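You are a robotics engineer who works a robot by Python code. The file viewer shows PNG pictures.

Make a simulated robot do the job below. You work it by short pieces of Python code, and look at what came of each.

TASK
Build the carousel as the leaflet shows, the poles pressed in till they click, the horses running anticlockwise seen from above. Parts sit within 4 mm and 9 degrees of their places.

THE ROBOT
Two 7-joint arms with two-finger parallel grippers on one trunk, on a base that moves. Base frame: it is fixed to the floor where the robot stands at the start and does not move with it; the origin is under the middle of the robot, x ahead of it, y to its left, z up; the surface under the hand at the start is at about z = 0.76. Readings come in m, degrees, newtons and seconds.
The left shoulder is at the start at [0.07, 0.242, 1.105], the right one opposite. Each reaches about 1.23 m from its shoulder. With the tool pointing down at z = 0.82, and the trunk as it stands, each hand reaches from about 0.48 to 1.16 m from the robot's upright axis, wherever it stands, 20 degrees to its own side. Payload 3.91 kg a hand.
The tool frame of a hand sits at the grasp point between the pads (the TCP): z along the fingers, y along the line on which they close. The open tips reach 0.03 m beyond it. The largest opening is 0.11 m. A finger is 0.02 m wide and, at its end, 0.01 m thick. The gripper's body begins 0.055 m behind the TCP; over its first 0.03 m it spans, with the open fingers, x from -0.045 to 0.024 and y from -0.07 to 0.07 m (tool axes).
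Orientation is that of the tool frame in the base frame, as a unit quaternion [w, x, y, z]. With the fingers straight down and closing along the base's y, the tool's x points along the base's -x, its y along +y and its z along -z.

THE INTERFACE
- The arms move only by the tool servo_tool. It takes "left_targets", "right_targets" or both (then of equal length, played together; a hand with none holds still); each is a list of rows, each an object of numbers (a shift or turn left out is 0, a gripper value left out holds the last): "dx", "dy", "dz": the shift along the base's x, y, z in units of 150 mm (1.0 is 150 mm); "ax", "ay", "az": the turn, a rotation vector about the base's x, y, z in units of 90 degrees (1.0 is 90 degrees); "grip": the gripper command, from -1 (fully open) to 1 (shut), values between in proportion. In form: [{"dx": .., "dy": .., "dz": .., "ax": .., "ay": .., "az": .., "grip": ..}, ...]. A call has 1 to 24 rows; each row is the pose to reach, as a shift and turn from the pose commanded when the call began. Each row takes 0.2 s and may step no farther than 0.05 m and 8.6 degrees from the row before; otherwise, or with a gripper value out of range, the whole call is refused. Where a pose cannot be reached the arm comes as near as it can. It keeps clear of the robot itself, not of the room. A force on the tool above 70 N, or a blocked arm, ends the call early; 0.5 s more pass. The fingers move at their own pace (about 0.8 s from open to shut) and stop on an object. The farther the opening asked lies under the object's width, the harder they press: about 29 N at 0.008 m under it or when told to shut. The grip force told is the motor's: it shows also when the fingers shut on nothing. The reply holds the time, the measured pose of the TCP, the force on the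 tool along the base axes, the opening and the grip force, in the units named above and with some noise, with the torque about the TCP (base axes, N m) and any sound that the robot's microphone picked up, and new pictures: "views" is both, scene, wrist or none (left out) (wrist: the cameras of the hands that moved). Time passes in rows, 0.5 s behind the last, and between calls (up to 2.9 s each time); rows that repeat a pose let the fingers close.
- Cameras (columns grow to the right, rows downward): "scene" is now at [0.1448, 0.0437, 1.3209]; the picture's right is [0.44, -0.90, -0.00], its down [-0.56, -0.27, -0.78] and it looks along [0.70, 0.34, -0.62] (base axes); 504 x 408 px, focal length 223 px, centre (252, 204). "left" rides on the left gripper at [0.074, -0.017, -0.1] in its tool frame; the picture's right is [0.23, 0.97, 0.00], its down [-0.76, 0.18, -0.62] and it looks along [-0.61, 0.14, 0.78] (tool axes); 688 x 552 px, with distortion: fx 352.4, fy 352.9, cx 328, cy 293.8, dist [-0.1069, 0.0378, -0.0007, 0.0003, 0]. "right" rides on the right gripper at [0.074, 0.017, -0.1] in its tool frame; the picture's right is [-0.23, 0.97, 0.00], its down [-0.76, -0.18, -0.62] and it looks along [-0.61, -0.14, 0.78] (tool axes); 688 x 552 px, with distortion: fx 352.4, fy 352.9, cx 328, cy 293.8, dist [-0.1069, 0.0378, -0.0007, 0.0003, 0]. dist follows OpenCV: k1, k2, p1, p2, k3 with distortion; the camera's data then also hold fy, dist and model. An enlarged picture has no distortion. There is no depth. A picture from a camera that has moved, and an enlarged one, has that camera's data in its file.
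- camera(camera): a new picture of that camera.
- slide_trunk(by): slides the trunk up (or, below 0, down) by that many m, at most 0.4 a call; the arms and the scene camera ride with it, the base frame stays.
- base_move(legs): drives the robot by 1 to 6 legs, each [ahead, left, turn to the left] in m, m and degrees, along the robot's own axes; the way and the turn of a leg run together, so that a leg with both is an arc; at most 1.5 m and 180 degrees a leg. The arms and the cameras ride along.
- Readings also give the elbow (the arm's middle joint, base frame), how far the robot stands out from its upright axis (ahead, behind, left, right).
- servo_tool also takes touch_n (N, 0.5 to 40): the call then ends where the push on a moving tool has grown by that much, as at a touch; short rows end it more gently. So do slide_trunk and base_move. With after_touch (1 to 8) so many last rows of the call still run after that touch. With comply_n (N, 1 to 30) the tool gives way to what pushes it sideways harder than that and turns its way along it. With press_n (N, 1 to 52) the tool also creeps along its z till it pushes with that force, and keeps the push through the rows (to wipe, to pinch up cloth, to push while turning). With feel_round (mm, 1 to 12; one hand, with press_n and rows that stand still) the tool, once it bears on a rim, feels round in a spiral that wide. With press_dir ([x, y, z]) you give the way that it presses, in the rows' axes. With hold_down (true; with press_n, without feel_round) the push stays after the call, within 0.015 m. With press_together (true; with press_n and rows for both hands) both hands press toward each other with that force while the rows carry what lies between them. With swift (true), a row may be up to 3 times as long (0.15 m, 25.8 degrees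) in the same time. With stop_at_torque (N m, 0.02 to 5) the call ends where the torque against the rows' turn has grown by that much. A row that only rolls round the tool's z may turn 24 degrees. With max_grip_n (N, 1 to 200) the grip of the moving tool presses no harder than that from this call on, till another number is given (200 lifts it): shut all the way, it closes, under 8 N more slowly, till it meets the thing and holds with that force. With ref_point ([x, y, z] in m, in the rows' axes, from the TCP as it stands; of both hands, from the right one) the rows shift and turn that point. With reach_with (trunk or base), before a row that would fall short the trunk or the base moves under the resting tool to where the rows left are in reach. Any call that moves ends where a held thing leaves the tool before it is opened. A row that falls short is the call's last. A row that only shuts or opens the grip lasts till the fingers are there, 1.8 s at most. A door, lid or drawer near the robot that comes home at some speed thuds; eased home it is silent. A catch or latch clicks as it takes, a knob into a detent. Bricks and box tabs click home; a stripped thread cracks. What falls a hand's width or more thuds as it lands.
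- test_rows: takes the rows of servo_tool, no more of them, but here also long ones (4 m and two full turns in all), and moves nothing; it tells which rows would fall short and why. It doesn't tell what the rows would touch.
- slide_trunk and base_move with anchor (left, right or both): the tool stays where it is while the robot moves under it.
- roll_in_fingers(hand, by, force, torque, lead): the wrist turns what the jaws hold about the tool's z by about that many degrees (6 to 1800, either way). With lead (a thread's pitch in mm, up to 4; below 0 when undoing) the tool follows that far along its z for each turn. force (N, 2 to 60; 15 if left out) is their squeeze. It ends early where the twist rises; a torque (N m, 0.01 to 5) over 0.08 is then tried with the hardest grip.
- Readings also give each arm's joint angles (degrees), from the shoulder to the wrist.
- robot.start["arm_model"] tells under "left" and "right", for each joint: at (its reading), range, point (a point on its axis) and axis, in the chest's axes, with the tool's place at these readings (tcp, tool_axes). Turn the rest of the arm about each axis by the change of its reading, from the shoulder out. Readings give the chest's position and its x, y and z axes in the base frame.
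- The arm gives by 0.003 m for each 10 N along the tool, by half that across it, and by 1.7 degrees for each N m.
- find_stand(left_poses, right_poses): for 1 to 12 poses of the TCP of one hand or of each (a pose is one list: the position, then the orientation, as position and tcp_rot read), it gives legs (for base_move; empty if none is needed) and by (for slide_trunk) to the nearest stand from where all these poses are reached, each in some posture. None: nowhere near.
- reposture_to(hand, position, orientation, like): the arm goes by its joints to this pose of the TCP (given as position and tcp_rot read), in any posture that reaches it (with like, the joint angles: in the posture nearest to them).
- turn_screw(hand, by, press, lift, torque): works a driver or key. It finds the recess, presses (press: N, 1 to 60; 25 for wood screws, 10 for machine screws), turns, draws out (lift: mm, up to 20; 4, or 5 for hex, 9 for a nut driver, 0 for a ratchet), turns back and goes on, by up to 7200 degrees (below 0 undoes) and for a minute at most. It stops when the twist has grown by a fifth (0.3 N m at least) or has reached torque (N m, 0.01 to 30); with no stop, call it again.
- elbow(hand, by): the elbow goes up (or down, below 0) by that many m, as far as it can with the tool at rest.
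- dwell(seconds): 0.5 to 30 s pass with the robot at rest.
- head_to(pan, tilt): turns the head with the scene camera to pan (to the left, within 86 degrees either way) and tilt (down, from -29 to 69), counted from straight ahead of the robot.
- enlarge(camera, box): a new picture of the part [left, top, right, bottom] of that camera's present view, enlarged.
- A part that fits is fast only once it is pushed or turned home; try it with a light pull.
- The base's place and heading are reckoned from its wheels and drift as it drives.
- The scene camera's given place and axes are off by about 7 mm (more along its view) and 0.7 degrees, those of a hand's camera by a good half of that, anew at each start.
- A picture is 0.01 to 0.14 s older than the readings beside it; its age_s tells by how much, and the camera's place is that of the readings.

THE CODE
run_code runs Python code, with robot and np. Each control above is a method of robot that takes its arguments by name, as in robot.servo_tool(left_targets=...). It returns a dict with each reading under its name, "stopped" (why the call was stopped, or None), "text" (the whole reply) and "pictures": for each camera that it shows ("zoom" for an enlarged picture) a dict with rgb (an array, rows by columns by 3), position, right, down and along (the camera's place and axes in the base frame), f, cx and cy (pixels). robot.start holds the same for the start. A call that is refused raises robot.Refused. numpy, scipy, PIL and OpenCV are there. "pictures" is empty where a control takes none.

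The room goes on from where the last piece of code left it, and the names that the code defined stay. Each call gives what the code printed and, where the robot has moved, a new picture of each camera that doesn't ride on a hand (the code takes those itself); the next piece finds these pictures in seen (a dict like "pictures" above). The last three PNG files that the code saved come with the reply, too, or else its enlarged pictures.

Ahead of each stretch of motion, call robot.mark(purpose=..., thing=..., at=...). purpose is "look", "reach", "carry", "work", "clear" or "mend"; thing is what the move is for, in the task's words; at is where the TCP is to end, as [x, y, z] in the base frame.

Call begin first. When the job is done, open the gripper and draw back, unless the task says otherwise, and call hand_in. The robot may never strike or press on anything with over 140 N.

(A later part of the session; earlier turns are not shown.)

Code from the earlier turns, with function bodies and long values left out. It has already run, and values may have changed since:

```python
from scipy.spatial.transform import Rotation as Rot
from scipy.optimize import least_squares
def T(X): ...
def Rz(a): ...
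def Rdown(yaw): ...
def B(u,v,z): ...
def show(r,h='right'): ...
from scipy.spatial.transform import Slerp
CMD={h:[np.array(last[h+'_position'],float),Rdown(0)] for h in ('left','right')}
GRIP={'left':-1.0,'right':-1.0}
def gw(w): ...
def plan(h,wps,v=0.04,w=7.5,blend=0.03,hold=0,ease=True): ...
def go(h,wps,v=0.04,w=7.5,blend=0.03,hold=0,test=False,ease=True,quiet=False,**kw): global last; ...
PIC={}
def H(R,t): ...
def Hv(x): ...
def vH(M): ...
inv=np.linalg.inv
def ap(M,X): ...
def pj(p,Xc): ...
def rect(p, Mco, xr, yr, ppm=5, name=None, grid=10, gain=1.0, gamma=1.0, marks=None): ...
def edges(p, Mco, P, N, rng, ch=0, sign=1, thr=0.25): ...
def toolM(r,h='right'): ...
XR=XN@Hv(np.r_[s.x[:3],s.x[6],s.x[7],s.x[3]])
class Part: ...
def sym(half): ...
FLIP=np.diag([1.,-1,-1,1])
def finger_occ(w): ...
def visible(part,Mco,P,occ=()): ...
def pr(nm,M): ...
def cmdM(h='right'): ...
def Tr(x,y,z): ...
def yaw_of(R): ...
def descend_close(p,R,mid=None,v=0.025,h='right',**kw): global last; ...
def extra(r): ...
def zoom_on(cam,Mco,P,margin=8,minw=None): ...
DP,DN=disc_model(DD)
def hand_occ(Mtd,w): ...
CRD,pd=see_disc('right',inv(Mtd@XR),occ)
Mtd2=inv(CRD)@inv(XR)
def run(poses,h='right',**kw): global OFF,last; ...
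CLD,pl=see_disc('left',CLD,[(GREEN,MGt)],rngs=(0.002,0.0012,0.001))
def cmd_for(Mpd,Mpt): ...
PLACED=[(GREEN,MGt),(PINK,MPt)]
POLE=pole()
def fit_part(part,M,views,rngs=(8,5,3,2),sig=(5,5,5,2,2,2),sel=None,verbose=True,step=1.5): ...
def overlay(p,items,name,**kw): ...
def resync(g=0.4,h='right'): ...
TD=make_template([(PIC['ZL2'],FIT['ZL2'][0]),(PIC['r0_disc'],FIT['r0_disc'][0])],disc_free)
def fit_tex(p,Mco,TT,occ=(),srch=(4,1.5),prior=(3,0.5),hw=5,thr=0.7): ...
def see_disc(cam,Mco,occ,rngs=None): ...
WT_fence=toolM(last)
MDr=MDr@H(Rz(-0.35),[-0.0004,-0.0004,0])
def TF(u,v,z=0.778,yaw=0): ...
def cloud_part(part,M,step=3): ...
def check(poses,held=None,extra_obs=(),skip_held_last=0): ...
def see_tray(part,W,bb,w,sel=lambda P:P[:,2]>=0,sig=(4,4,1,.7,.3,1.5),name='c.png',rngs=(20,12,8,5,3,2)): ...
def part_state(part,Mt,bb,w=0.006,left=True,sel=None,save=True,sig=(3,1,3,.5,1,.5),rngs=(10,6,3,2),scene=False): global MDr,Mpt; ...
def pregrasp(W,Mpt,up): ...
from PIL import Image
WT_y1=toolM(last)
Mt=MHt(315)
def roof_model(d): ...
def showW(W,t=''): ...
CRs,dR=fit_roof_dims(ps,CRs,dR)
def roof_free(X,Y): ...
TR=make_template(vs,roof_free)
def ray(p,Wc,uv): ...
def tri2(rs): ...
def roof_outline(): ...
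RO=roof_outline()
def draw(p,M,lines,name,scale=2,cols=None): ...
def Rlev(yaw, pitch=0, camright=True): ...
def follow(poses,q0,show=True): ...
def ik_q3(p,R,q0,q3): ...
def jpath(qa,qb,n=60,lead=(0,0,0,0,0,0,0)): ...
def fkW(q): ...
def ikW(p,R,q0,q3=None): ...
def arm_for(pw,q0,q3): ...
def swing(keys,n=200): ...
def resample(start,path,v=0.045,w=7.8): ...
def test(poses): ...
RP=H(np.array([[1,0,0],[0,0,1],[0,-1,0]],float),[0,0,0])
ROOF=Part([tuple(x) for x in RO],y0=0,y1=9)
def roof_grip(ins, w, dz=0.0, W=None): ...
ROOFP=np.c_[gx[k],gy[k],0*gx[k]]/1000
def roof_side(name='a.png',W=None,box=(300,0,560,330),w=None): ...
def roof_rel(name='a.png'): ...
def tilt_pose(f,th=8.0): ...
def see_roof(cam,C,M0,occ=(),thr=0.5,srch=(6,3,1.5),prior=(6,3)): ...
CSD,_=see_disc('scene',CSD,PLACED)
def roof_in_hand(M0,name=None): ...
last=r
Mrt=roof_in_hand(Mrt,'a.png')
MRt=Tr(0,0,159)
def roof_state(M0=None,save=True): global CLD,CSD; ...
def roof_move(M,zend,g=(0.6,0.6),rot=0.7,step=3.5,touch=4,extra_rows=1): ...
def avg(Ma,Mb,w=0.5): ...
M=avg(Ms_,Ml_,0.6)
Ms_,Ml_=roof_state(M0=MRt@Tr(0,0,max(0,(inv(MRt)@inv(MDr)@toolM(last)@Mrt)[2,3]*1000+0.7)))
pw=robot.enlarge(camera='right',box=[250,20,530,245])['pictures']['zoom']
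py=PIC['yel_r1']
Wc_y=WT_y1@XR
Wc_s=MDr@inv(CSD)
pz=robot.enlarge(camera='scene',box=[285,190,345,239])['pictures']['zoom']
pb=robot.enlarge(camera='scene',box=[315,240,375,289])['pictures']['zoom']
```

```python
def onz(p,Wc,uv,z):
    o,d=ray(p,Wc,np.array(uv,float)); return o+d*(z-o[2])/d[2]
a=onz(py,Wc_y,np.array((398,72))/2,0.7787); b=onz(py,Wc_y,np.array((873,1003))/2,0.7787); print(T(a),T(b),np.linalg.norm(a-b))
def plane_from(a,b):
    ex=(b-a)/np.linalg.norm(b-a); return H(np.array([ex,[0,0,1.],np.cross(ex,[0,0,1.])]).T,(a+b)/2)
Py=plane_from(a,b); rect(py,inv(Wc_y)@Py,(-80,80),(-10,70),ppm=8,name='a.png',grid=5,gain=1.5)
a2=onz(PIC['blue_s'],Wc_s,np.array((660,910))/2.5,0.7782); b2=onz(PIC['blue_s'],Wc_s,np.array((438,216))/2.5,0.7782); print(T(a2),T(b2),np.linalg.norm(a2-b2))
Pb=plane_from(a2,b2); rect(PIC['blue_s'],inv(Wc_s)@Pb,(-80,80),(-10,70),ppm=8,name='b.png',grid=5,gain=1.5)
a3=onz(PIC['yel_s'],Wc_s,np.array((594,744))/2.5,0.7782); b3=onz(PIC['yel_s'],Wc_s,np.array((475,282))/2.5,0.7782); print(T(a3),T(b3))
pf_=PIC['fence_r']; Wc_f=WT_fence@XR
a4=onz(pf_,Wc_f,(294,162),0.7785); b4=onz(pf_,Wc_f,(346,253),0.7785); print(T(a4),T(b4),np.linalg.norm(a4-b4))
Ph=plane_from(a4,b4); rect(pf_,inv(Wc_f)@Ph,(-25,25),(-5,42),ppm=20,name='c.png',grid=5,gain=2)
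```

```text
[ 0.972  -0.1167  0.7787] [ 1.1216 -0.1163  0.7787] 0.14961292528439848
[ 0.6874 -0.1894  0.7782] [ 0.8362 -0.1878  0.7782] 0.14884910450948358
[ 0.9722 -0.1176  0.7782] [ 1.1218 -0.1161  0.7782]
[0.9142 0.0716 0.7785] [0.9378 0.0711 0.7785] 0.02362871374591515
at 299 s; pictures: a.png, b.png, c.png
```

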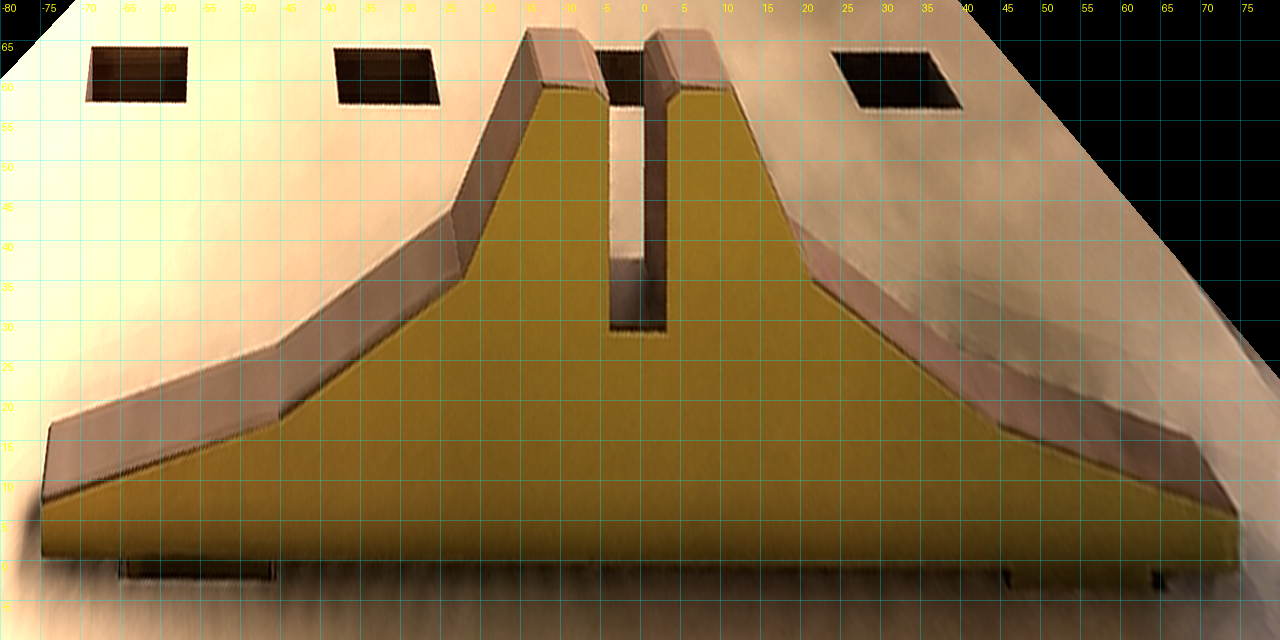

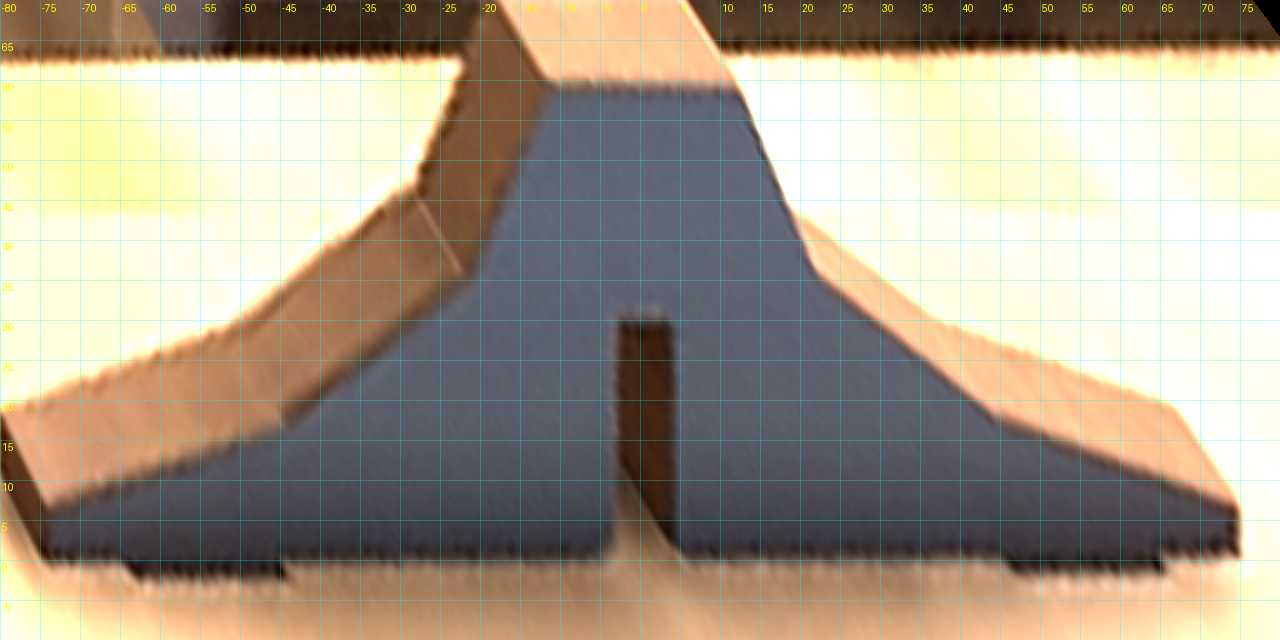

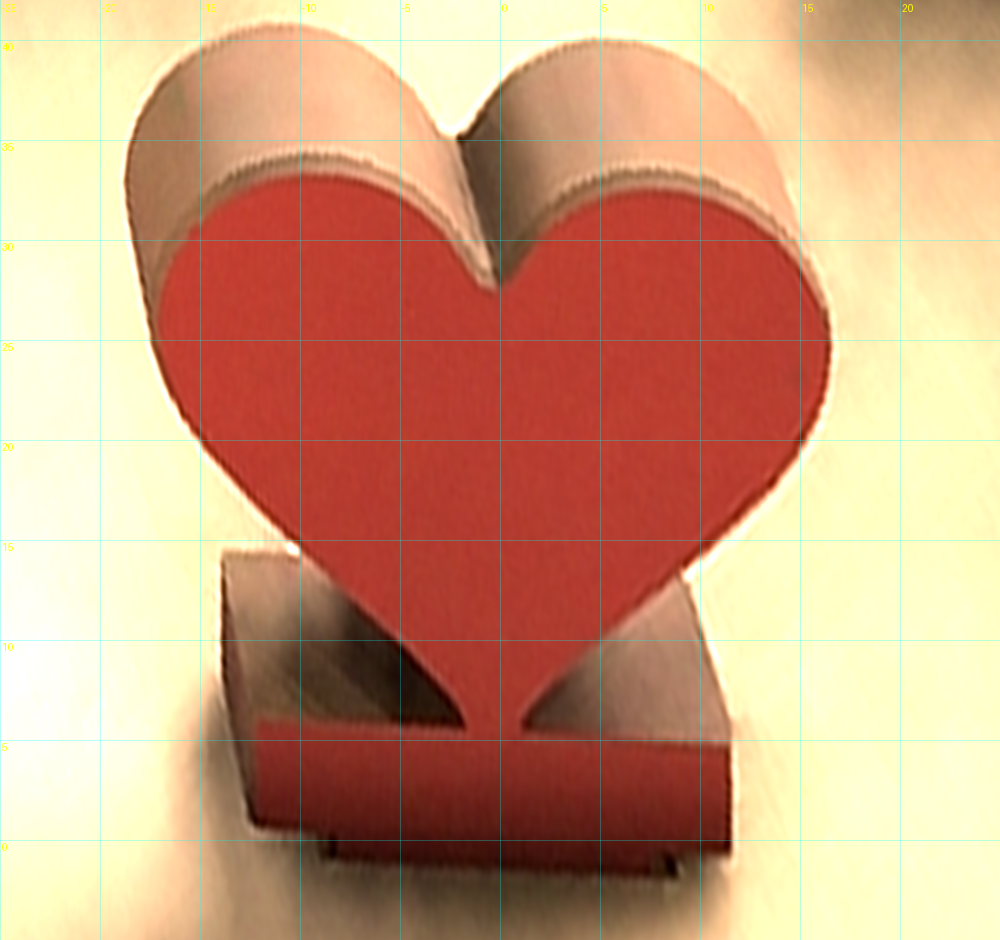

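```python
hb=[(46,0),(46,-5.5),(49,-8.5),(61,-8.5),(64,-5.5),(64,0),(75,0),(75,7),(45,17.5),(22,36),(12,60)]
YEL=Part(sym(hb+[(5,60),(3.45,58.4),(3.45,29.6)]),t=6); BLUE=Part(sym([(3.45,30.4),(3.45,1.6),(5,0)]+hb),t=6)
BBG=np.array([[x,y,z] for x in(-.075,.075) for y in(-.003,.003) for z in (-0.0085,0.06)])
hh=[(5,-8.5),(8,-5.5),(8,0),(12,0),(12,5.3),(1.4,5.3),(2.6,7.5),(5.2,10),(9.6,14.2),(13.4,18),(15.8,21.5),(16.8,25),(16,28.6),(13.8,31.3),(10.8,32.7),(7.5,32.9),(4.2,31.7),(1.6,29.7),(0.01,27.7)]
HEART=Part(sym(hh),t=6); BBHe=np.array([[x,y,z] for x in(-.017,.017) for y in(-.003,.003) for z in (-0.0085,0.033)])
WY=TF(1.0468,-0.1196,0.7782,0.45); WB=TF(0.7620,-0.1917,0.7782,0.55)
overlay(py,[(YEL,inv(Wc_y)@WY)],'a.png',scale=1.5)
print(FLIP)
MY=Tr(0,0,46)@FLIP
pg,Rg=pregrasp(WY,MY,0.05); print(T(pg),yaw_of(Rg)-12)
Mroof=MRt@Tr(0.5,0.45,0)
PL_TMP=PLACED+[(ROOF,Mroof@RP)]
p0,R0_=CMD['right']; p0=p0.copy(); tz=R0_[:,2]
sl=Slerp([0,1],Rot.from_matrix([R0_,Rg])); print(np.degrees(Rot.from_matrix(Rg@R0_.T).magnitude()))
wps=[(p0-0.04*tz,None,0.03),(B(0.83,0.06,0.965),sl(0.35).as_matrix(),0.028),(B(0.97,-0.08,0.95),sl(0.85).as_matrix(),0.026),(pg+[0,0,0.04],Rg,0.026),(pg,Rg,0.026)]
kw=dict(v=[0.018,0.04,0.04,0.035,0.02],blend=[0.012,0.06,0.04,0.02])
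g=GRIP['right']; GRIP['right']=gw(0.03); poses=plan('right',wps,hold=1,**kw)
xo=[ap(MDr@Mroof,ROOFP[np.hypot(ROOFP[:,0],ROOFP[:,1])>0.09]),cloud_part(YEL,WY),cloud_part(BLUE,WB)]
check(poses[3:],extra_obs=xo) if 0 else None
sv=[CMD['right'][0].copy(),CMD['right'][1].copy()]; CMD['right']=list(poses[2][:2]); check(poses[3:],extra_obs=xo); CMD['right']=sv
t=test(poses); GRIP['right']=g
for p,R,g_ in poses[::2]: print(T(p).round(3),(Rz(-12)@R[:,2]).round(2),(Rz(-12)@R[:,0]).round(2))
```

```text
[[ 1.  0.  0.  0.]
 [ 0. -1.  0.  0.]
 [ 0.  0. -1.  0.]
 [ 0.  0.  0.  1.]]
[ 1.0468 -0.1196  0.8742] 0.4499999999999922
134.34946846729028
  clearance mm (row): {'finger': (np.float64(11.7), 20), 'body': (np.float64(69.4), 0), 'back': (np.float64(52.1), 0), 'flange': (np.float64(61.4), 0), 'wrist': (np.float64(74.8), 0), 'cam': (np.float64(134.2), 19)}
24 rows: every row is in reach
[0.841 0.223 0.933] [0.91 0.41 0.  ] [ 0.41 -0.91 -0.01]
[0.815 0.2   0.935] [ 0.93  0.38 -0.02] [ 0.38 -0.93 -0.04]
[0.82  0.152 0.945] [ 0.96  0.23 -0.15] [ 0.2  -0.96 -0.19]
[0.826 0.105 0.955] [ 0.95  0.09 -0.29] [-0.01 -0.95 -0.31]
[0.84  0.062 0.961] [ 0.89 -0.02 -0.45] [-0.22 -0.89 -0.39]
[0.864 0.027 0.961] [ 0.79 -0.11 -0.6 ] [-0.43 -0.79 -0.43]
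[ 0.894 -0.004  0.958] [ 0.66 -0.16 -0.73] [-0.62 -0.66 -0.42]
[ 0.925 -0.035  0.955] [ 0.5  -0.17 -0.85] [-0.79 -0.5  -0.36]
[ 0.956 -0.065  0.951] [ 0.32 -0.14 -0.94] [-0.91 -0.32 -0.26]
[ 1.001 -0.096  0.935] [ 0.14 -0.08 -0.99] [-0.98 -0.15 -0.13]
[ 1.046 -0.119  0.904] [ 0.  0. -1.] [-1.   -0.01  0.  ]
[ 1.047 -0.12   0.874] [ 0.  0. -1.] [-1.   -0.01  0.  ]
at 299 s; pictures: scene, a.png
```

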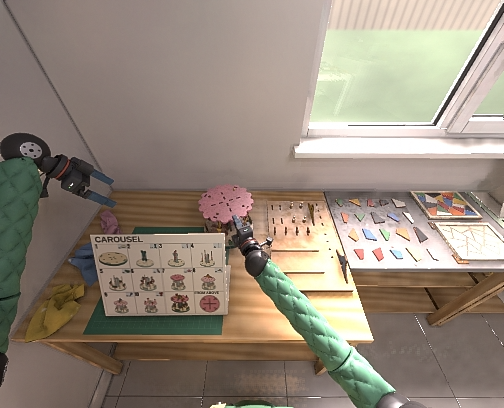

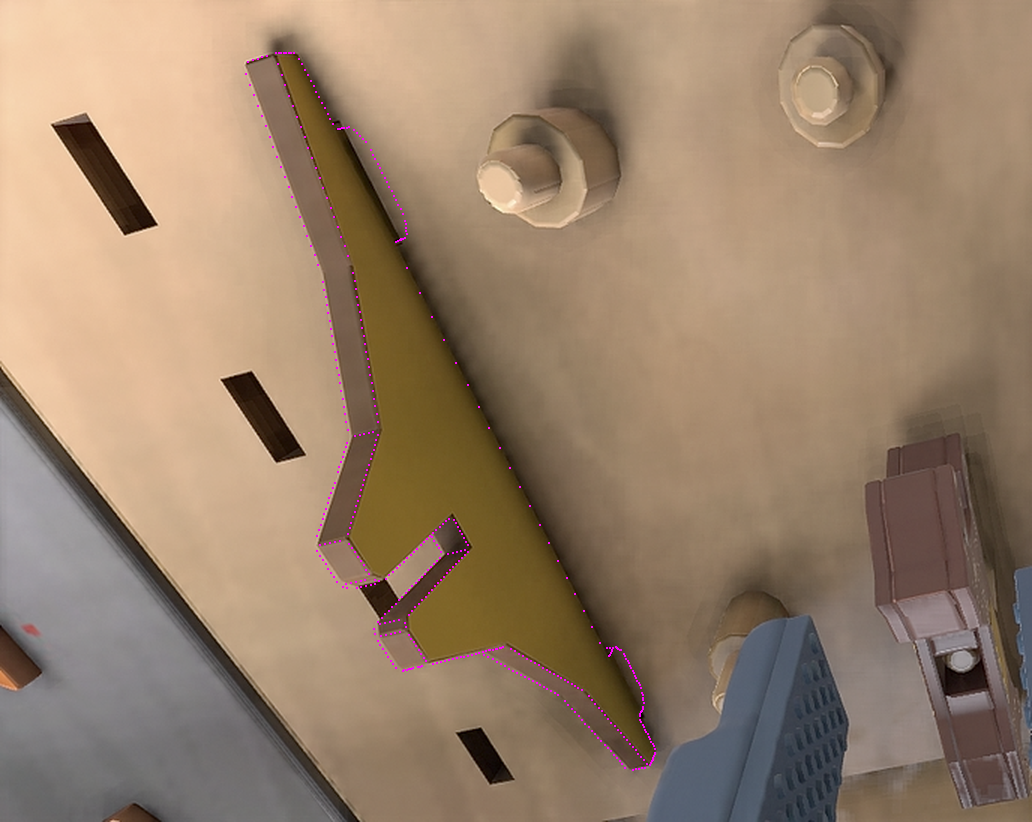

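```python
robot.mark(purpose='clear',thing='roof',at=(p0-0.04*tz).tolist())
r=robot.servo_tool(right_targets=[dict(grip=gw(0.03))]); GRIP['right']=gw(0.03); last=r; print(r['right_width'],r['right_contact_force'],extra(r))
r=run(poses[:15]); assert r['stopped'] is None
el=T(np.array(r['right_elbow'])); print('elbow',el)
if el[2]>0.92:
    robot.mark(purpose='reach',thing='yellow gable',at=(pg-[0,0,0.05]).tolist())
    r=run(poses[15:]); resync(0.5)
```

```text
0.0297 [0.0, 0.0, -0.7] ["right joints allow a turn about the tool's z of: [130.0, -220.0]"]
t 304.2 stop None | right T [ 0.9244 -0.034   0.9576] F [-0.7, 0.5, 1.0] M [-0.03, 0.02, 0.01] w 0.0268 g 0.1
   q [16.2, -2.2, -7.0, 108.2, -13.6, -94.9, -24.8] elbow [ 0.393 -0.064  0.868] chest [0.1105, 0.1873, 1.3802] out [0.818, 0.27, 0.689, 0.308]
   err mm [-0.9  0.9  2.8] []
elbow [ 0.3927 -0.064   0.8684]
at 304 s; pictures: scene
```

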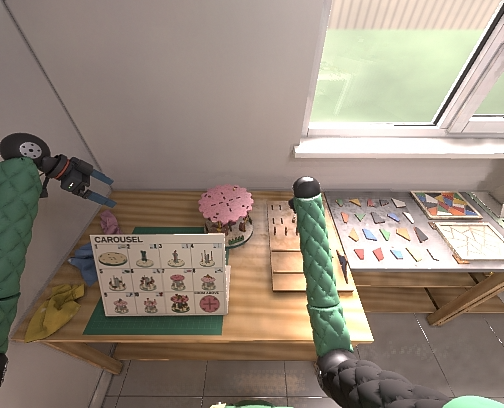

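```python
chest=np.array(last['chest position']); RC=np.array(last['chest axes']).T; qn=np.array(last['right_joint angles'])
pe=pg+[0,0,0.045]
qe,e=ikW(pe,Rg,np.array([68,35,-80,70,70,-80,40.]),-78); print(qe.round(0),e)
pA,RA,_=fkW(qn); print('fk err',(pA-np.array(last['right_position']))*1000)
JP=jpath(qn,qe,n=12)
for p,R,q,pts in JP: print(T(p).round(3),'z',(Rz(-12)@R[:,2]).round(2),q.round(0),'wrist',T(pts[5]).round(2),'elb',T(pts[3]).round(2))
check([(p,R,gw(0.026)) for p,R,q,pts in JP],extra_obs=xo)
```

```text
[ 65.  37. -78.  73.  72. -81.  35.] 2.437626651250997e-12
fk err [-4.9337 -2.6748  7.422 ]
[0.949 0.011 0.982] z [ 0.54 -0.08 -0.84] [ 20.   1. -13. 105.  -6. -94. -20.] wrist [0.85 0.03 1.14] elb [ 0.43 -0.09  0.89]
[0.971 0.052 0.992] z [ 0.55 -0.01 -0.84] [ 24.   4. -19. 102.   1. -93. -15.] wrist [0.87 0.05 1.15] elb [ 0.46 -0.11  0.9 ]
[0.985 0.084 0.994] z [ 0.53  0.05 -0.84] [ 28.   7. -25.  99.   8. -91. -10.] wrist [0.88 0.07 1.15] elb [ 0.49 -0.14  0.92]
[0.996 0.106 0.99 ] z [ 0.5   0.09 -0.86] [ 33.  11. -31.  96.  15. -90.  -5.] wrist [0.9  0.09 1.15] elb [ 0.52 -0.17  0.95]
[1.003 0.117 0.981] z [ 0.45  0.11 -0.89] [ 37.  14. -37.  93.  22. -89.   0.] wrist [0.92 0.1  1.15] elb [ 0.55 -0.19  0.97]
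[1.01  0.115 0.969] z [ 0.39  0.11 -0.91] [ 41.  17. -43.  90.  29. -88.   5.] wrist [0.94 0.09 1.14] elb [ 0.57 -0.22  1.  ]
[1.016 0.102 0.955] z [ 0.33  0.1  -0.94] [ 45.  20. -48.  87.  36. -87.  10.] wrist [0.95 0.08 1.13] elb [ 0.59 -0.25  1.03]
[1.022 0.076 0.941] z [ 0.26  0.08 -0.96] [ 49.  24. -54.  84.  44. -86.  15.] wrist [0.97 0.06 1.12] elb [ 0.61 -0.27  1.06]
[1.029 0.04  0.929] z [ 0.19  0.05 -0.98] [ 53.  27. -60.  81.  51. -85.  20.] wrist [0.99 0.03 1.12] elb [ 0.62 -0.3   1.1 ]
[ 1.036 -0.006  0.921] z [ 0.12  0.03 -0.99] [ 57.  30. -66.  79.  58. -83.  25.] wrist [ 1.01 -0.01  1.11] elb [ 0.62 -0.33  1.13]
[ 1.042 -0.059  0.918] z [ 0.06  0.01 -1.  ] [ 61.  33. -72.  76.  65. -82.  30.] wrist [ 1.03 -0.06  1.11] elb [ 0.63 -0.35  1.16]
[ 1.047 -0.12   0.919] z [-0.  0. -1.] [ 65.  37. -78.  73.  72. -81.  35.] wrist [ 1.05 -0.12  1.11] elb [ 0.63 -0.38  1.2 ]
  clearance mm (row): {'finger': (np.float64(24.8), 5), 'body': (np.float64(64.2), 6), 'back': (np.float64(95.2), 6), 'flange': (np.float64(119.4), 7), 'wrist': (np.float64(162.7), 7), 'cam': (np.float64(113.6), 6)}
at 304 s; pictures: none, as the robot has not moved
```

```python
robot.mark(purpose='reach',thing='yellow gable',at=(pg-[0,0,0.05]).tolist())
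r=robot.elbow(hand='right',by=0.28); last=r; show(r,'right'); print(extra(r),(np.array(r['right_position'])-CMD['right'][0])*1000)
t=test(poses[15:]); assert 'every row' in t and r['right_elbow'][2]>1.0
r=run(poses[15:]); resync(0.5)
Mp=see_tray(YEL,WY,BBG,0.026,rngs=(12,8,5,3,2))
CLD,_=see_disc('left',CLD,PL_TMP); Ml_,pz=see_roof('left',CLD,Mroof); pr('roof',inv(MRt)@Ml_)
CSD,_=see_disc('scene',CSD,PL_TMP); Ms_,pz=see_roof('scene',CSD,Mroof); pr('roof',inv(MRt)@Ms_)
```

```text
t 307.4 stop None | right T [ 0.9259 -0.0352  0.9587] F [-0.4, -0.5, -0.1] M [-0.01, -0.04, 0.0] w 0.0265 g 0.1
   q [56.2, 43.2, -75.6, 108.2, 32.1, -84.2, 37.0] elbow [ 0.563 -0.429  1.155] chest [0.1128, 0.1851, 1.3809] out [0.819, 0.27, 0.688, 0.673]
[] [0.7611 0.1308 3.8944]
9 rows: every row is in reach
t 309.4 stop None | right T [ 1.0473 -0.1202  0.8759] F [-0.2, 0.0, 0.2] M [-0.01, 0.02, -0.03] w 0.0265 g 0.0
   q [55.6, 34.2, -64.5, 71.9, 62.0, -85.3, 32.3] elbow [ 0.6   -0.363  1.13 ] chest [0.1122, 0.1859, 1.3805] out [0.966, 0.27, 0.688, 0.614]
   err mm [ 0.6 -0.5  1.7] []
  fit n [337] med 0.16 in 0.94 sd mm/deg [0.11 0.06 0.23 0.08 0.1  0.05]
in tool [-0.3   2.55 98.38] [-0.12 -0.36 -0.41]
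in table [1046.96 -117.95  777.51] [-0.07  0.01  0.7 ]
  disc left patches 180 med 0.02
  roof left patches 543 med 0.02
roof [ 0.62  0.35 -0.05] [-0.01 -0.03  0.05]
  disc scene patches 122 med 0.02
  roof scene patches 546 med 0.02
roof [0.44 0.69 0.07] [-0.13 -0.03 -0.04]
at 309 s; pictures: scene, c.png
```

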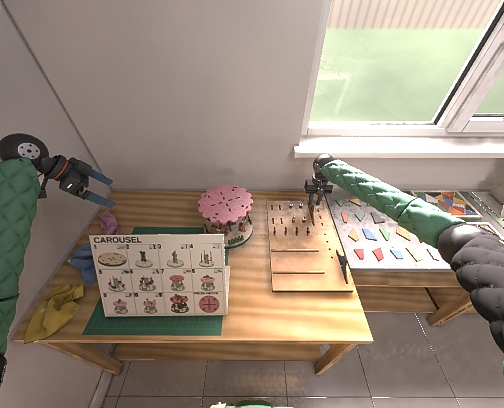

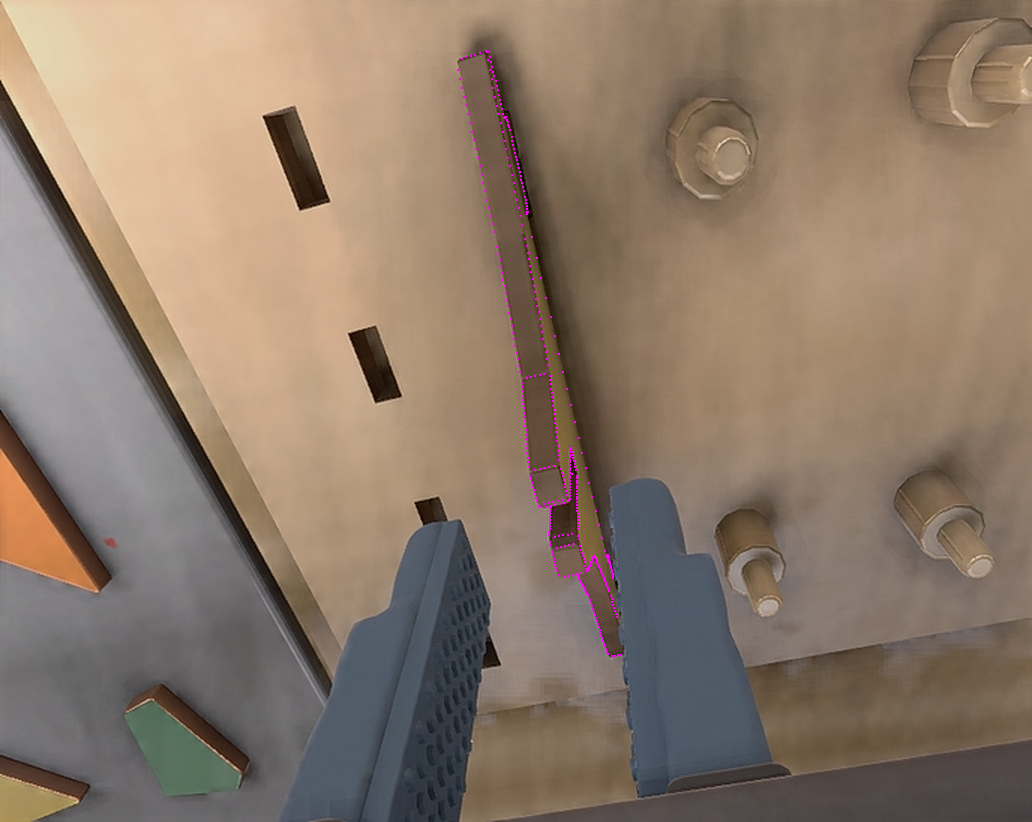

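```python
Mroof=avg(Ms_,Ml_,0.6)
DISC=dict(TD=TD,DP=DP,MDr=MDr.copy(),CLD=CLD.copy(),CSD=CSD.copy(),PLACED=list(PLACED))
TD=TR; DP=np.c_[RO,0*RO[:,0]]/1000/1.08; MDr=MDr@Mroof; CLD=CLD@Mroof; CSD=CSD@Mroof
UNDER=[(p_,inv(Mroof)@m_) for p_,m_ in PLACED]
PLACED=[(POLE,m_) for p_,m_ in UNDER if p_ is POLE]
ROOFC=lambda:ap(MDr,ROOFP)
print(len(PLACED))
def pick_part(Mp,Mpt_,thing,mid,lift=(2,5,9,13),gain=0.75,v=0.016):
    W=cmdM()@Mp@inv(Mpt_); R=Rdown(yaw_of(W[:3,:3])); p=(cmdM()@Mp)[:3,3]-R@Mpt_[:3,3]
    c=CMD['right'][0]; p[:2]=p[:2]-(1-gain)*np.clip(p[:2]-c[:2],-0.002,0.002)
    robot.mark(purpose='reach',thing=thing,at=p.tolist())
    r=descend_close(p,R,mid=p+[0,0,mid],v=v); assert r['stopped'] is None and 0.004<r['right_width']<0.0075
    robot.mark(purpose='carry',thing=thing,at=(p+[0,0,lift[-1]/1000]).tolist())
    r=run([(p+[0,0,z/1000],R,1.0) for z in lift],touch_n=8); return r
Mpt=MY.copy(); r=pick_part(Mp,Mpt,'yellow gable',0.04)
pz=zoom_on('right',inv(XR)@Mpt,BBG,6); fo=[(q,np.eye(4)) for q in finger_occ(0.006)]
Mpt=fit_part(YEL,Mpt,[(pz,inv(XR),fo)],rngs=(10,6,3,2),sig=(3,0.5,3,.3,1,.3),sel=lambda P:P[:,2]>=0); pr('in tool',Mpt@FLIP); overlay(pz,[(YEL,inv(XR)@Mpt)],'a.png',scale=1.5)
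```

```text
0
t 311.4 stop None | right T [ 1.0476 -0.1175  0.8236] F [-0.4, 0.5, 0.0] M [0.05, 0.0, -0.02] w 0.0056 g 29.1
   q [53.9, 32.3, -65.9, 67.7, 60.7, -81.0, 30.6] elbow [ 0.599 -0.346  1.116] chest [0.1123, 0.1843, 1.3816] out [0.967, 0.27, 0.688, 0.598]
   err mm [0.2 0.4 0.9] ["right joints allow a turn about the tool's z of: [150.0, -200.0]"]
t 312.7 stop None | right T [ 1.0482 -0.1177  0.836 ] F [0.1, -0.7, -0.3] M [-0.02, 0.01, 0.04] w 0.0056 g 28.7
   q [54.3, 32.6, -65.6, 68.7, 60.8, -82.0, 31.0] elbow [ 0.602 -0.349  1.117] chest [0.1123, 0.1841, 1.3816] out [0.967, 0.27, 0.688, 0.601]
   err mm [0.9 0.3 0.3] []
  fit n [178] med 0.14 in 0.97 sd mm/deg [0.1  0.11 0.47 0.11 0.35 0.09]
in tool [ 0.79 -0.04 45.83] [-0.01  0.05 -0.03]
at 313 s; pictures: scene, a.png
```

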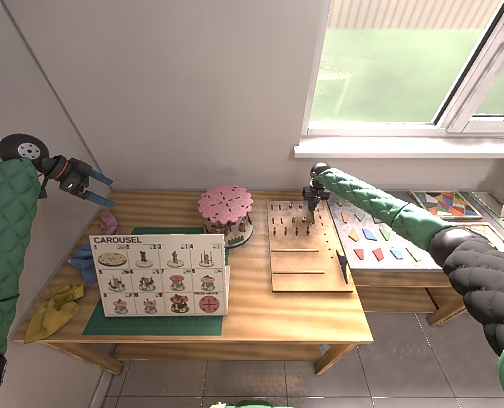

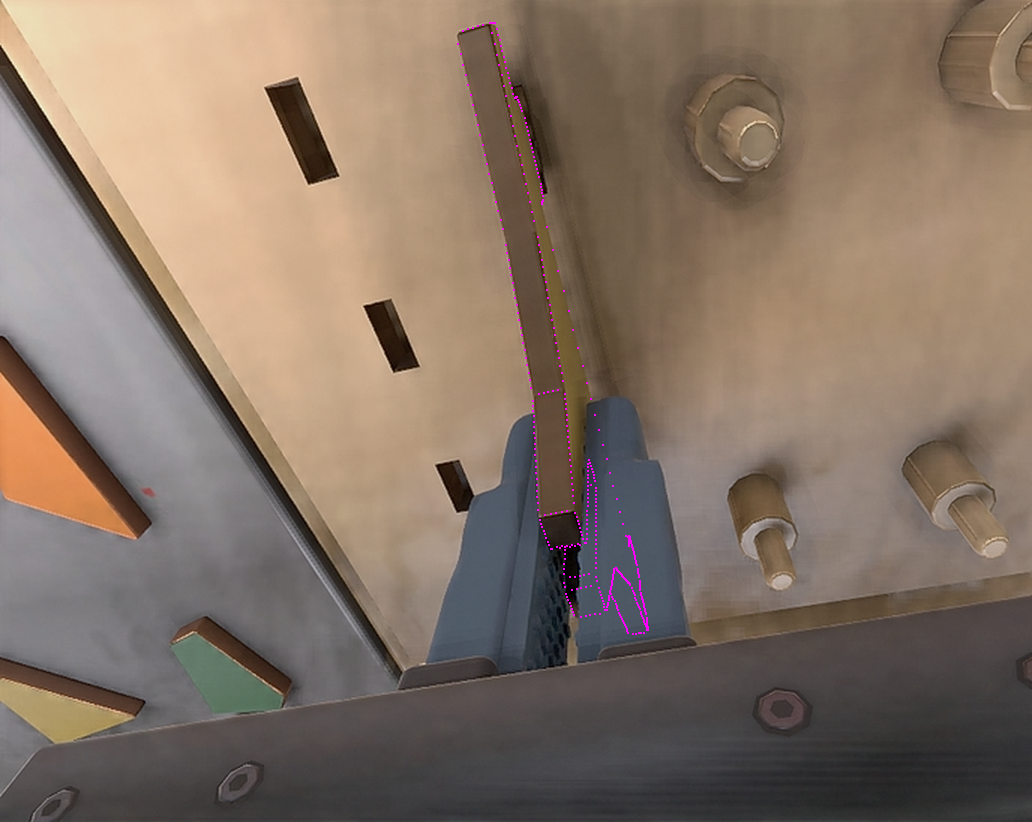

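```python
print([(type(p_).__name__,(m_[:3,3]*1000).round(0)) for p_,m_ in UNDER][:7])
PLACED=[(p_,m_) for p_,m_ in UNDER if abs(abs(m_[0,3])-0.055)<0.003 and abs(abs(m_[1,3])-0.055)<0.003 and m_[2,3]<-0.15]; print(len(PLACED))
def carry_top(Mt_,bb,thing,hov,clear0,zs,frac=0.35,v=0.036,extra=()):
    global Mt
    Mt=Mt_; ph,Rp=cmd_for(Tr(0,0,hov)@Mt,Mpt); p0,R0_=CMD['right']; p0=p0.copy(); d=ph-p0; d[2]=0
    Rm=Slerp([0,1],Rot.from_matrix([R0_,Rp]))(frac).as_matrix()
    wps=[(p0+[0,0,clear0],None),(np.r_[(p0+frac*d)[:2],zs],Rm),(np.r_[ph[:2],zs-0.005],Rp),(ph,Rp)]
    kw=dict(v=[0.022,v,v,0.014],blend=[0.02,0.05,0.018])
    b=check(plan('right',wps,**kw),held=(Mpt,bb),skip_held_last=4,extra_obs=[ROOFC()]+list(extra)); t=go('right',wps,test=True); assert min(x[0] for x in b.values())>6 and 'every row' in t
    robot.mark(purpose='carry',thing=thing,at=(ph-[0,0,hov/1000]).tolist())
    r=go('right',wps,hold=1,**kw); assert r['stopped'] is None; resync()
carry_top(H(Rz(180),[0,0,0]),BBG,'yellow gable',14,0.055,1.035)
M=part_state(YEL,Mt,BBG,scene=True,sig=(3,0.5,3,.3,1,.3))
```

```text
[('Part', array([  -1.,   -0., -159.])), ('Part', array([  -1.,   -0., -159.])), ('Rev', array([  55.,   55., -159.])), ('Rev', array([ -56.,   55., -159.])), ('Rev', array([  55.,  -55., -159.])), ('Rev', array([ -56.,  -55., -159.])), ('Part', array([  -1.,  100., -159.]))]
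4
  clearance mm (row): {'finger': (np.float64(29.8), 18), 'body': (np.float64(109.5), 18), 'back': (np.float64(124.4), 18), 'flange': (np.float64(162.1), 18), 'wrist': (np.float64(201.8), 18), 'cam': (np.float64(138.2), 18), 'held': (np.float64(28.7), 14)}
15 rows: every row is in reach
t 317.2 stop None | right T [0.9655 0.28   1.    ] F [0.5, 0.7, 0.0] M [-0.03, 0.02, -0.01] w 0.0056 g 28.9
   q [64.0, 10.5, -71.6, 78.8, 61.7, -96.8, 38.5] elbow [ 0.698 -0.15   1.157] chest [0.1123, 0.188, 1.3799] out [0.887, 0.27, 0.69, 0.393]
   err mm [-0.4  0.1  1.2] deg [-0.39  0.23 -0.18]
   >> ["right joints allow a turn about the tool's z of: [150.0, -210.0]"]
  disc right patches 355 med 0.04
  tool vision-reading (disc axes) [ 0.51 -0.14 -0.2 ] [-0.14 -0.12 -0.09]
  disc left patches 326 med 0.02
Traceback (most recent call last):
  File "code145", line 13, in <module>
    M=part_state(YEL,Mt,BBG,scene=True,sig=(3,0.5,3,.3,1,.3))
  File "code72", line 8, in part_state
    M,Mpt=measure(part,Mpt,w,bb,left=left,sel=sel,save=save,sig=sig,rngs=rngs,scene=scene); pr('part in its place frame',inv(Mt)@M); pr('in tool',Mpt@FLIP)
          ~~~~~~~^^^^^^^^^^^^^^^^^^^^^^^^^^^^^^^^^^^^^^^^^^^^^^^^^^^^^^^^^^^^^^^^^^^^^^^^^
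  File "code33", line 12, in measure
    CSD,ps=see_disc('scene',CSD,occ+[(LEAF,inv(MDr)@TB)],rngs=(0.003,0.002,0.0015)); views.append((zoom_on('scene',CSD@M,bb,4),CSD,ho))
                                      ^^^^
NameError: name 'LEAF' is not defined
at 317 s; pictures: scene, 656_zoom.png, 657_zoom.png, 658_zoom.png
```

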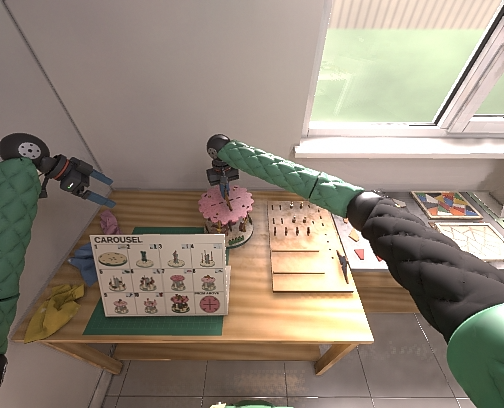

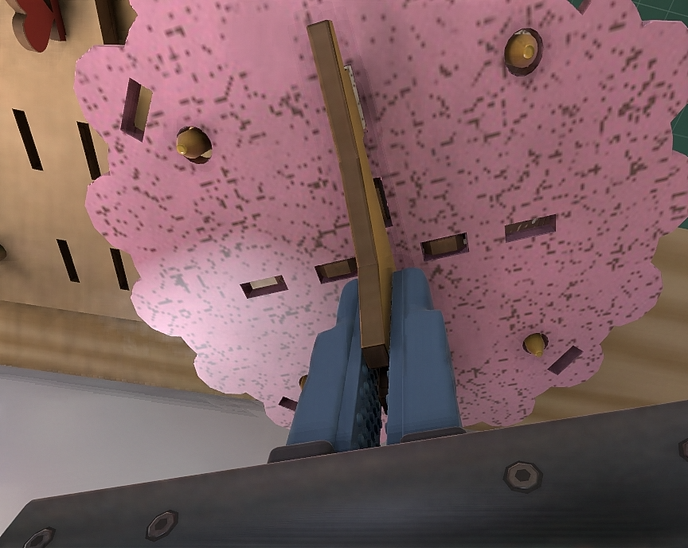

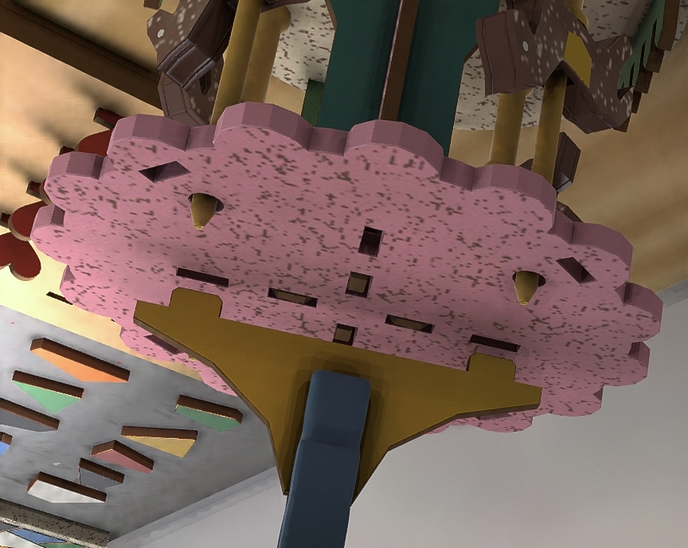

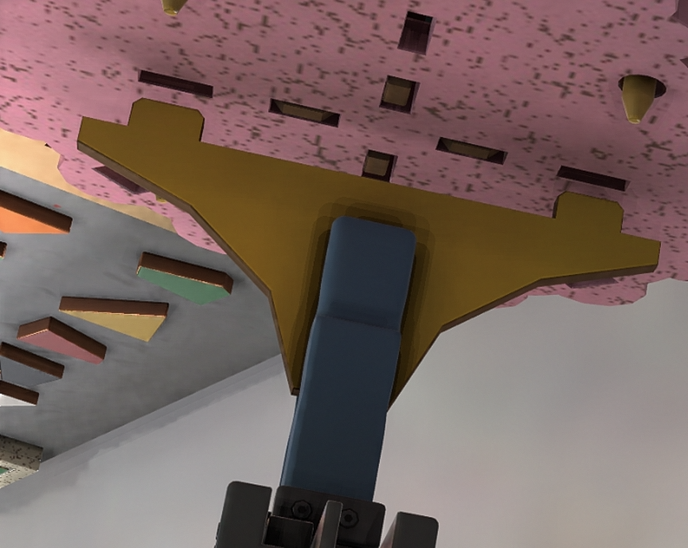

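```python
LEAF=Part([(0,0),(1,0),(1,1),(0,1)],t=1)
M=part_state(YEL,Mt,BBG,scene=True,sig=(3,0.5,3,.3,1,.3))
Mtd=Mtd2; occ=PLACED+[(YEL,M)]+hand_occ(Mtd,0.006)
def slot_check(cam,C,occ):
    p=zoom_on(cam,C,DP*1.05,3); C0,_,_=fit_tex(p,C,TR,occ,srch=(1.5,)); P,N=roof_model(dR)
    vis=visible(None,C0,P+N*0.002,[(o,C0@m) for o,m in occ])&visible(None,C0,P-N*0.002,[(o,C0@m) for o,m in occ])
    e,n,ok=edges(p,C0,P,N,0.0012,0,thr=0.25); ok&=vis
    f=lambda x:((pj(p,ap(C0@H(Rz(x[2]),[x[0]/1000,x[1]/1000,0]),P[ok]+N[ok]*x[3]/1000))-e[ok])*n[ok]).sum(1)
    s=least_squares(f,np.zeros(4),loss='soft_l1',f_scale=0.3); print(cam,'slots vs texture: dx dy yaw grow',s.x.round(3),ok.sum())
slot_check('right',CRD,occ); slot_check('left',CLD,occ); slot_check('scene',CSD,occ)
pl=zoom_on('left',CLD@M,BBG,4); rect(pl,CLD@M@H(np.array([[1,0,0],[0,0,-1],[0,1,0.]]),[0,-0.003,0]),(-80,80),(-15,65),ppm=8,name='d.png',grid=5,gain=1.5,marks=[np.array(YEL.poly)])
```

```text
disc right patches 354 med 0.04
  tool vision-reading (disc axes) [ 0.51 -0.13 -0.2 ] [-0.14 -0.12 -0.09]
  disc left patches 326 med 0.02
  disc scene patches 451 med 0.02
  fit n [195, 335, 200] med 0.33 in 0.92 sd mm/deg [0.03 0.08 0.04 0.08 0.04 0.07]
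part in its place frame [-0.01  0.08 15.15] [ 0.37 -0.47 -0.33]
in tool [ 0.81 -0.1  45.69] [0.05 0.22 0.03]
right slots vs texture: dx dy yaw grow [-0.03   0.005  0.006  0.098] 140
left slots vs texture: dx dy yaw grow [-0.028  0.059 -0.002  0.034] 228
scene slots vs texture: dx dy yaw grow [-0.06  -0.035 -0.012  0.045] 206
at 317 s; pictures: b.png, c.png, d.png
```

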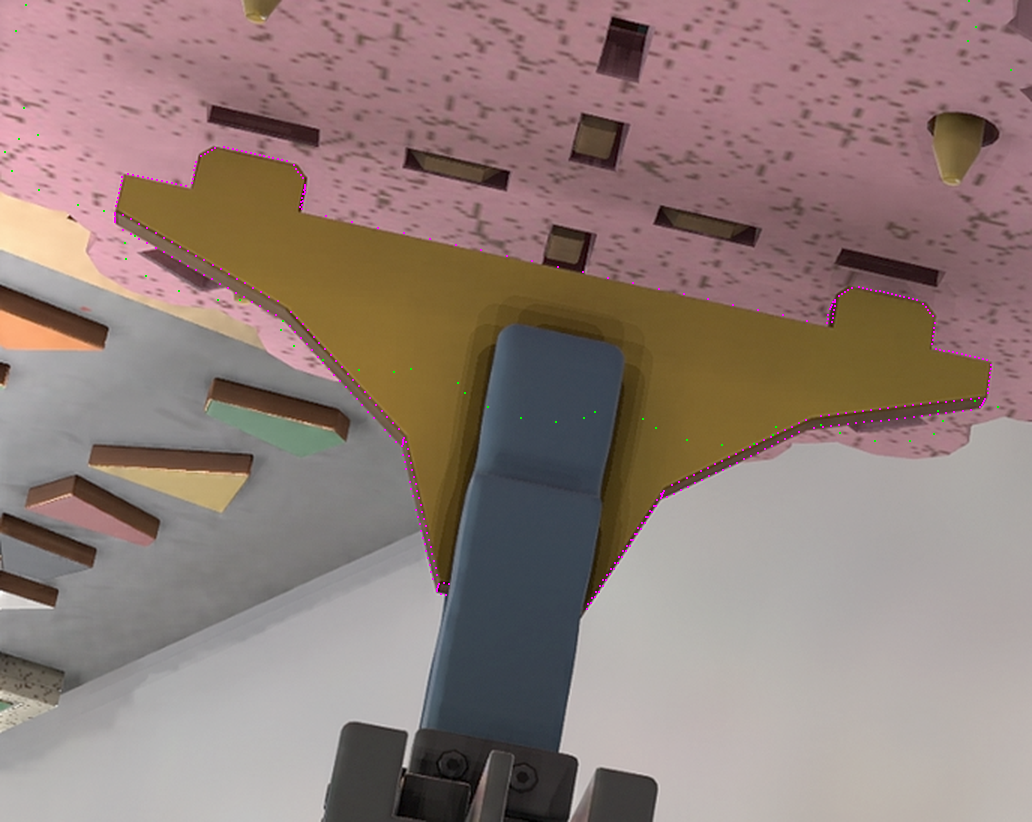

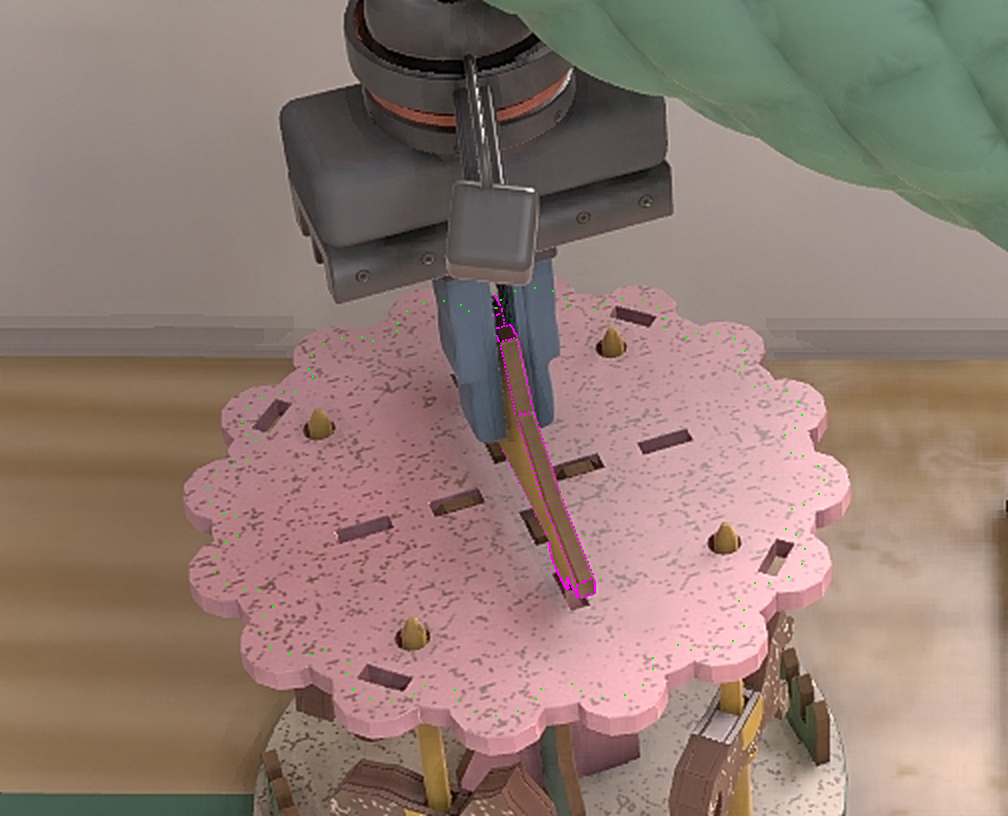

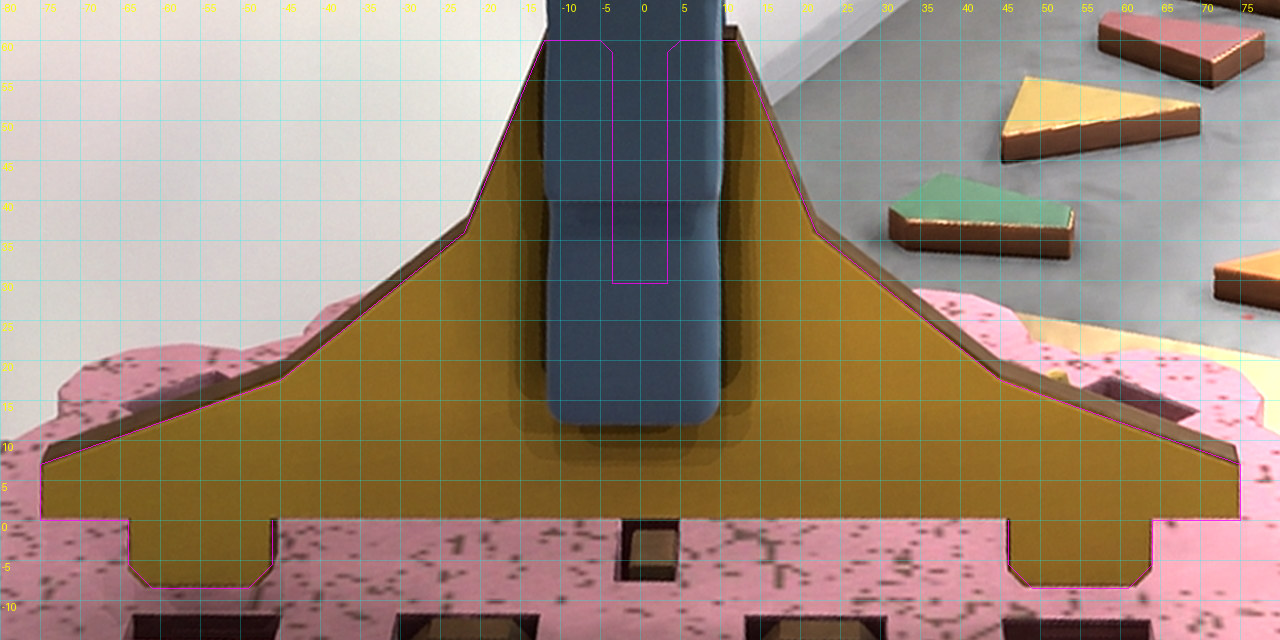

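```python
def top_move(M,zend,g=(0.7,0.7),rot=0.85,step=3.0,touch=4,hold=1,first=None):
    D=inv(Mt)@M; v=vH(D); Mg=Mt@H(Rot.from_rotvec(v[3:]*(1-rot)).as_matrix(),[v[0]*(1-g[0]),v[1]*(1-g[1]),0])
    W=MDr@Mg@inv(M)@inv(MDr)@cmdM(); h0=D[2,3]*1000; zs=[]
    if first is not None: zs=list(first); h0=zs[-1]
    n=max(1,int(np.ceil((h0-zend)/step))); zs+=list(np.linspace(h0,zend,n+1)[1:])+[zend]*hold
    return run([(W[:3,3]+[0,0,z/1000],W[:3,:3],1.0) for z in zs],touch_n=touch)
r=top_move(M,10.0)
M=part_state(YEL,Mt,BBG,scene=True,sig=(3,0.5,3,.3,1,.3))
```

```text
t 318.0 stop None | right T [0.9663 0.2798 0.9945] F [-0.2, -0.5, 0.0] M [-0.02, 0.0, -0.01] w 0.0056 g 29.1
   q [63.6, 10.8, -71.7, 79.0, 61.3, -95.9, 37.9] elbow [ 0.696 -0.15   1.153] chest [0.1125, 0.1877, 1.3799] out [0.886, 0.27, 0.69, 0.396]
   err mm [0.7 0.4 0.4] []
  disc right patches 349 med 0.03
  tool vision-reading (disc axes) [-0.22 -0.99  0.2 ] [-0.25  0.12 -0.05]
  disc left patches 316 med 0.02
  disc scene patches 446 med 0.02
  fit n [195, 331, 201] med 0.34 in 0.88 sd mm/deg [0.03 0.08 0.04 0.08 0.04 0.07]
part in its place frame [-0.57  1.35  9.96] [0.18 0.14 0.14]
in tool [ 0.83 -0.13 45.71] [0.07 0.21 0.04]
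at 318 s; pictures: scene, a.png, b.png, c.png
```

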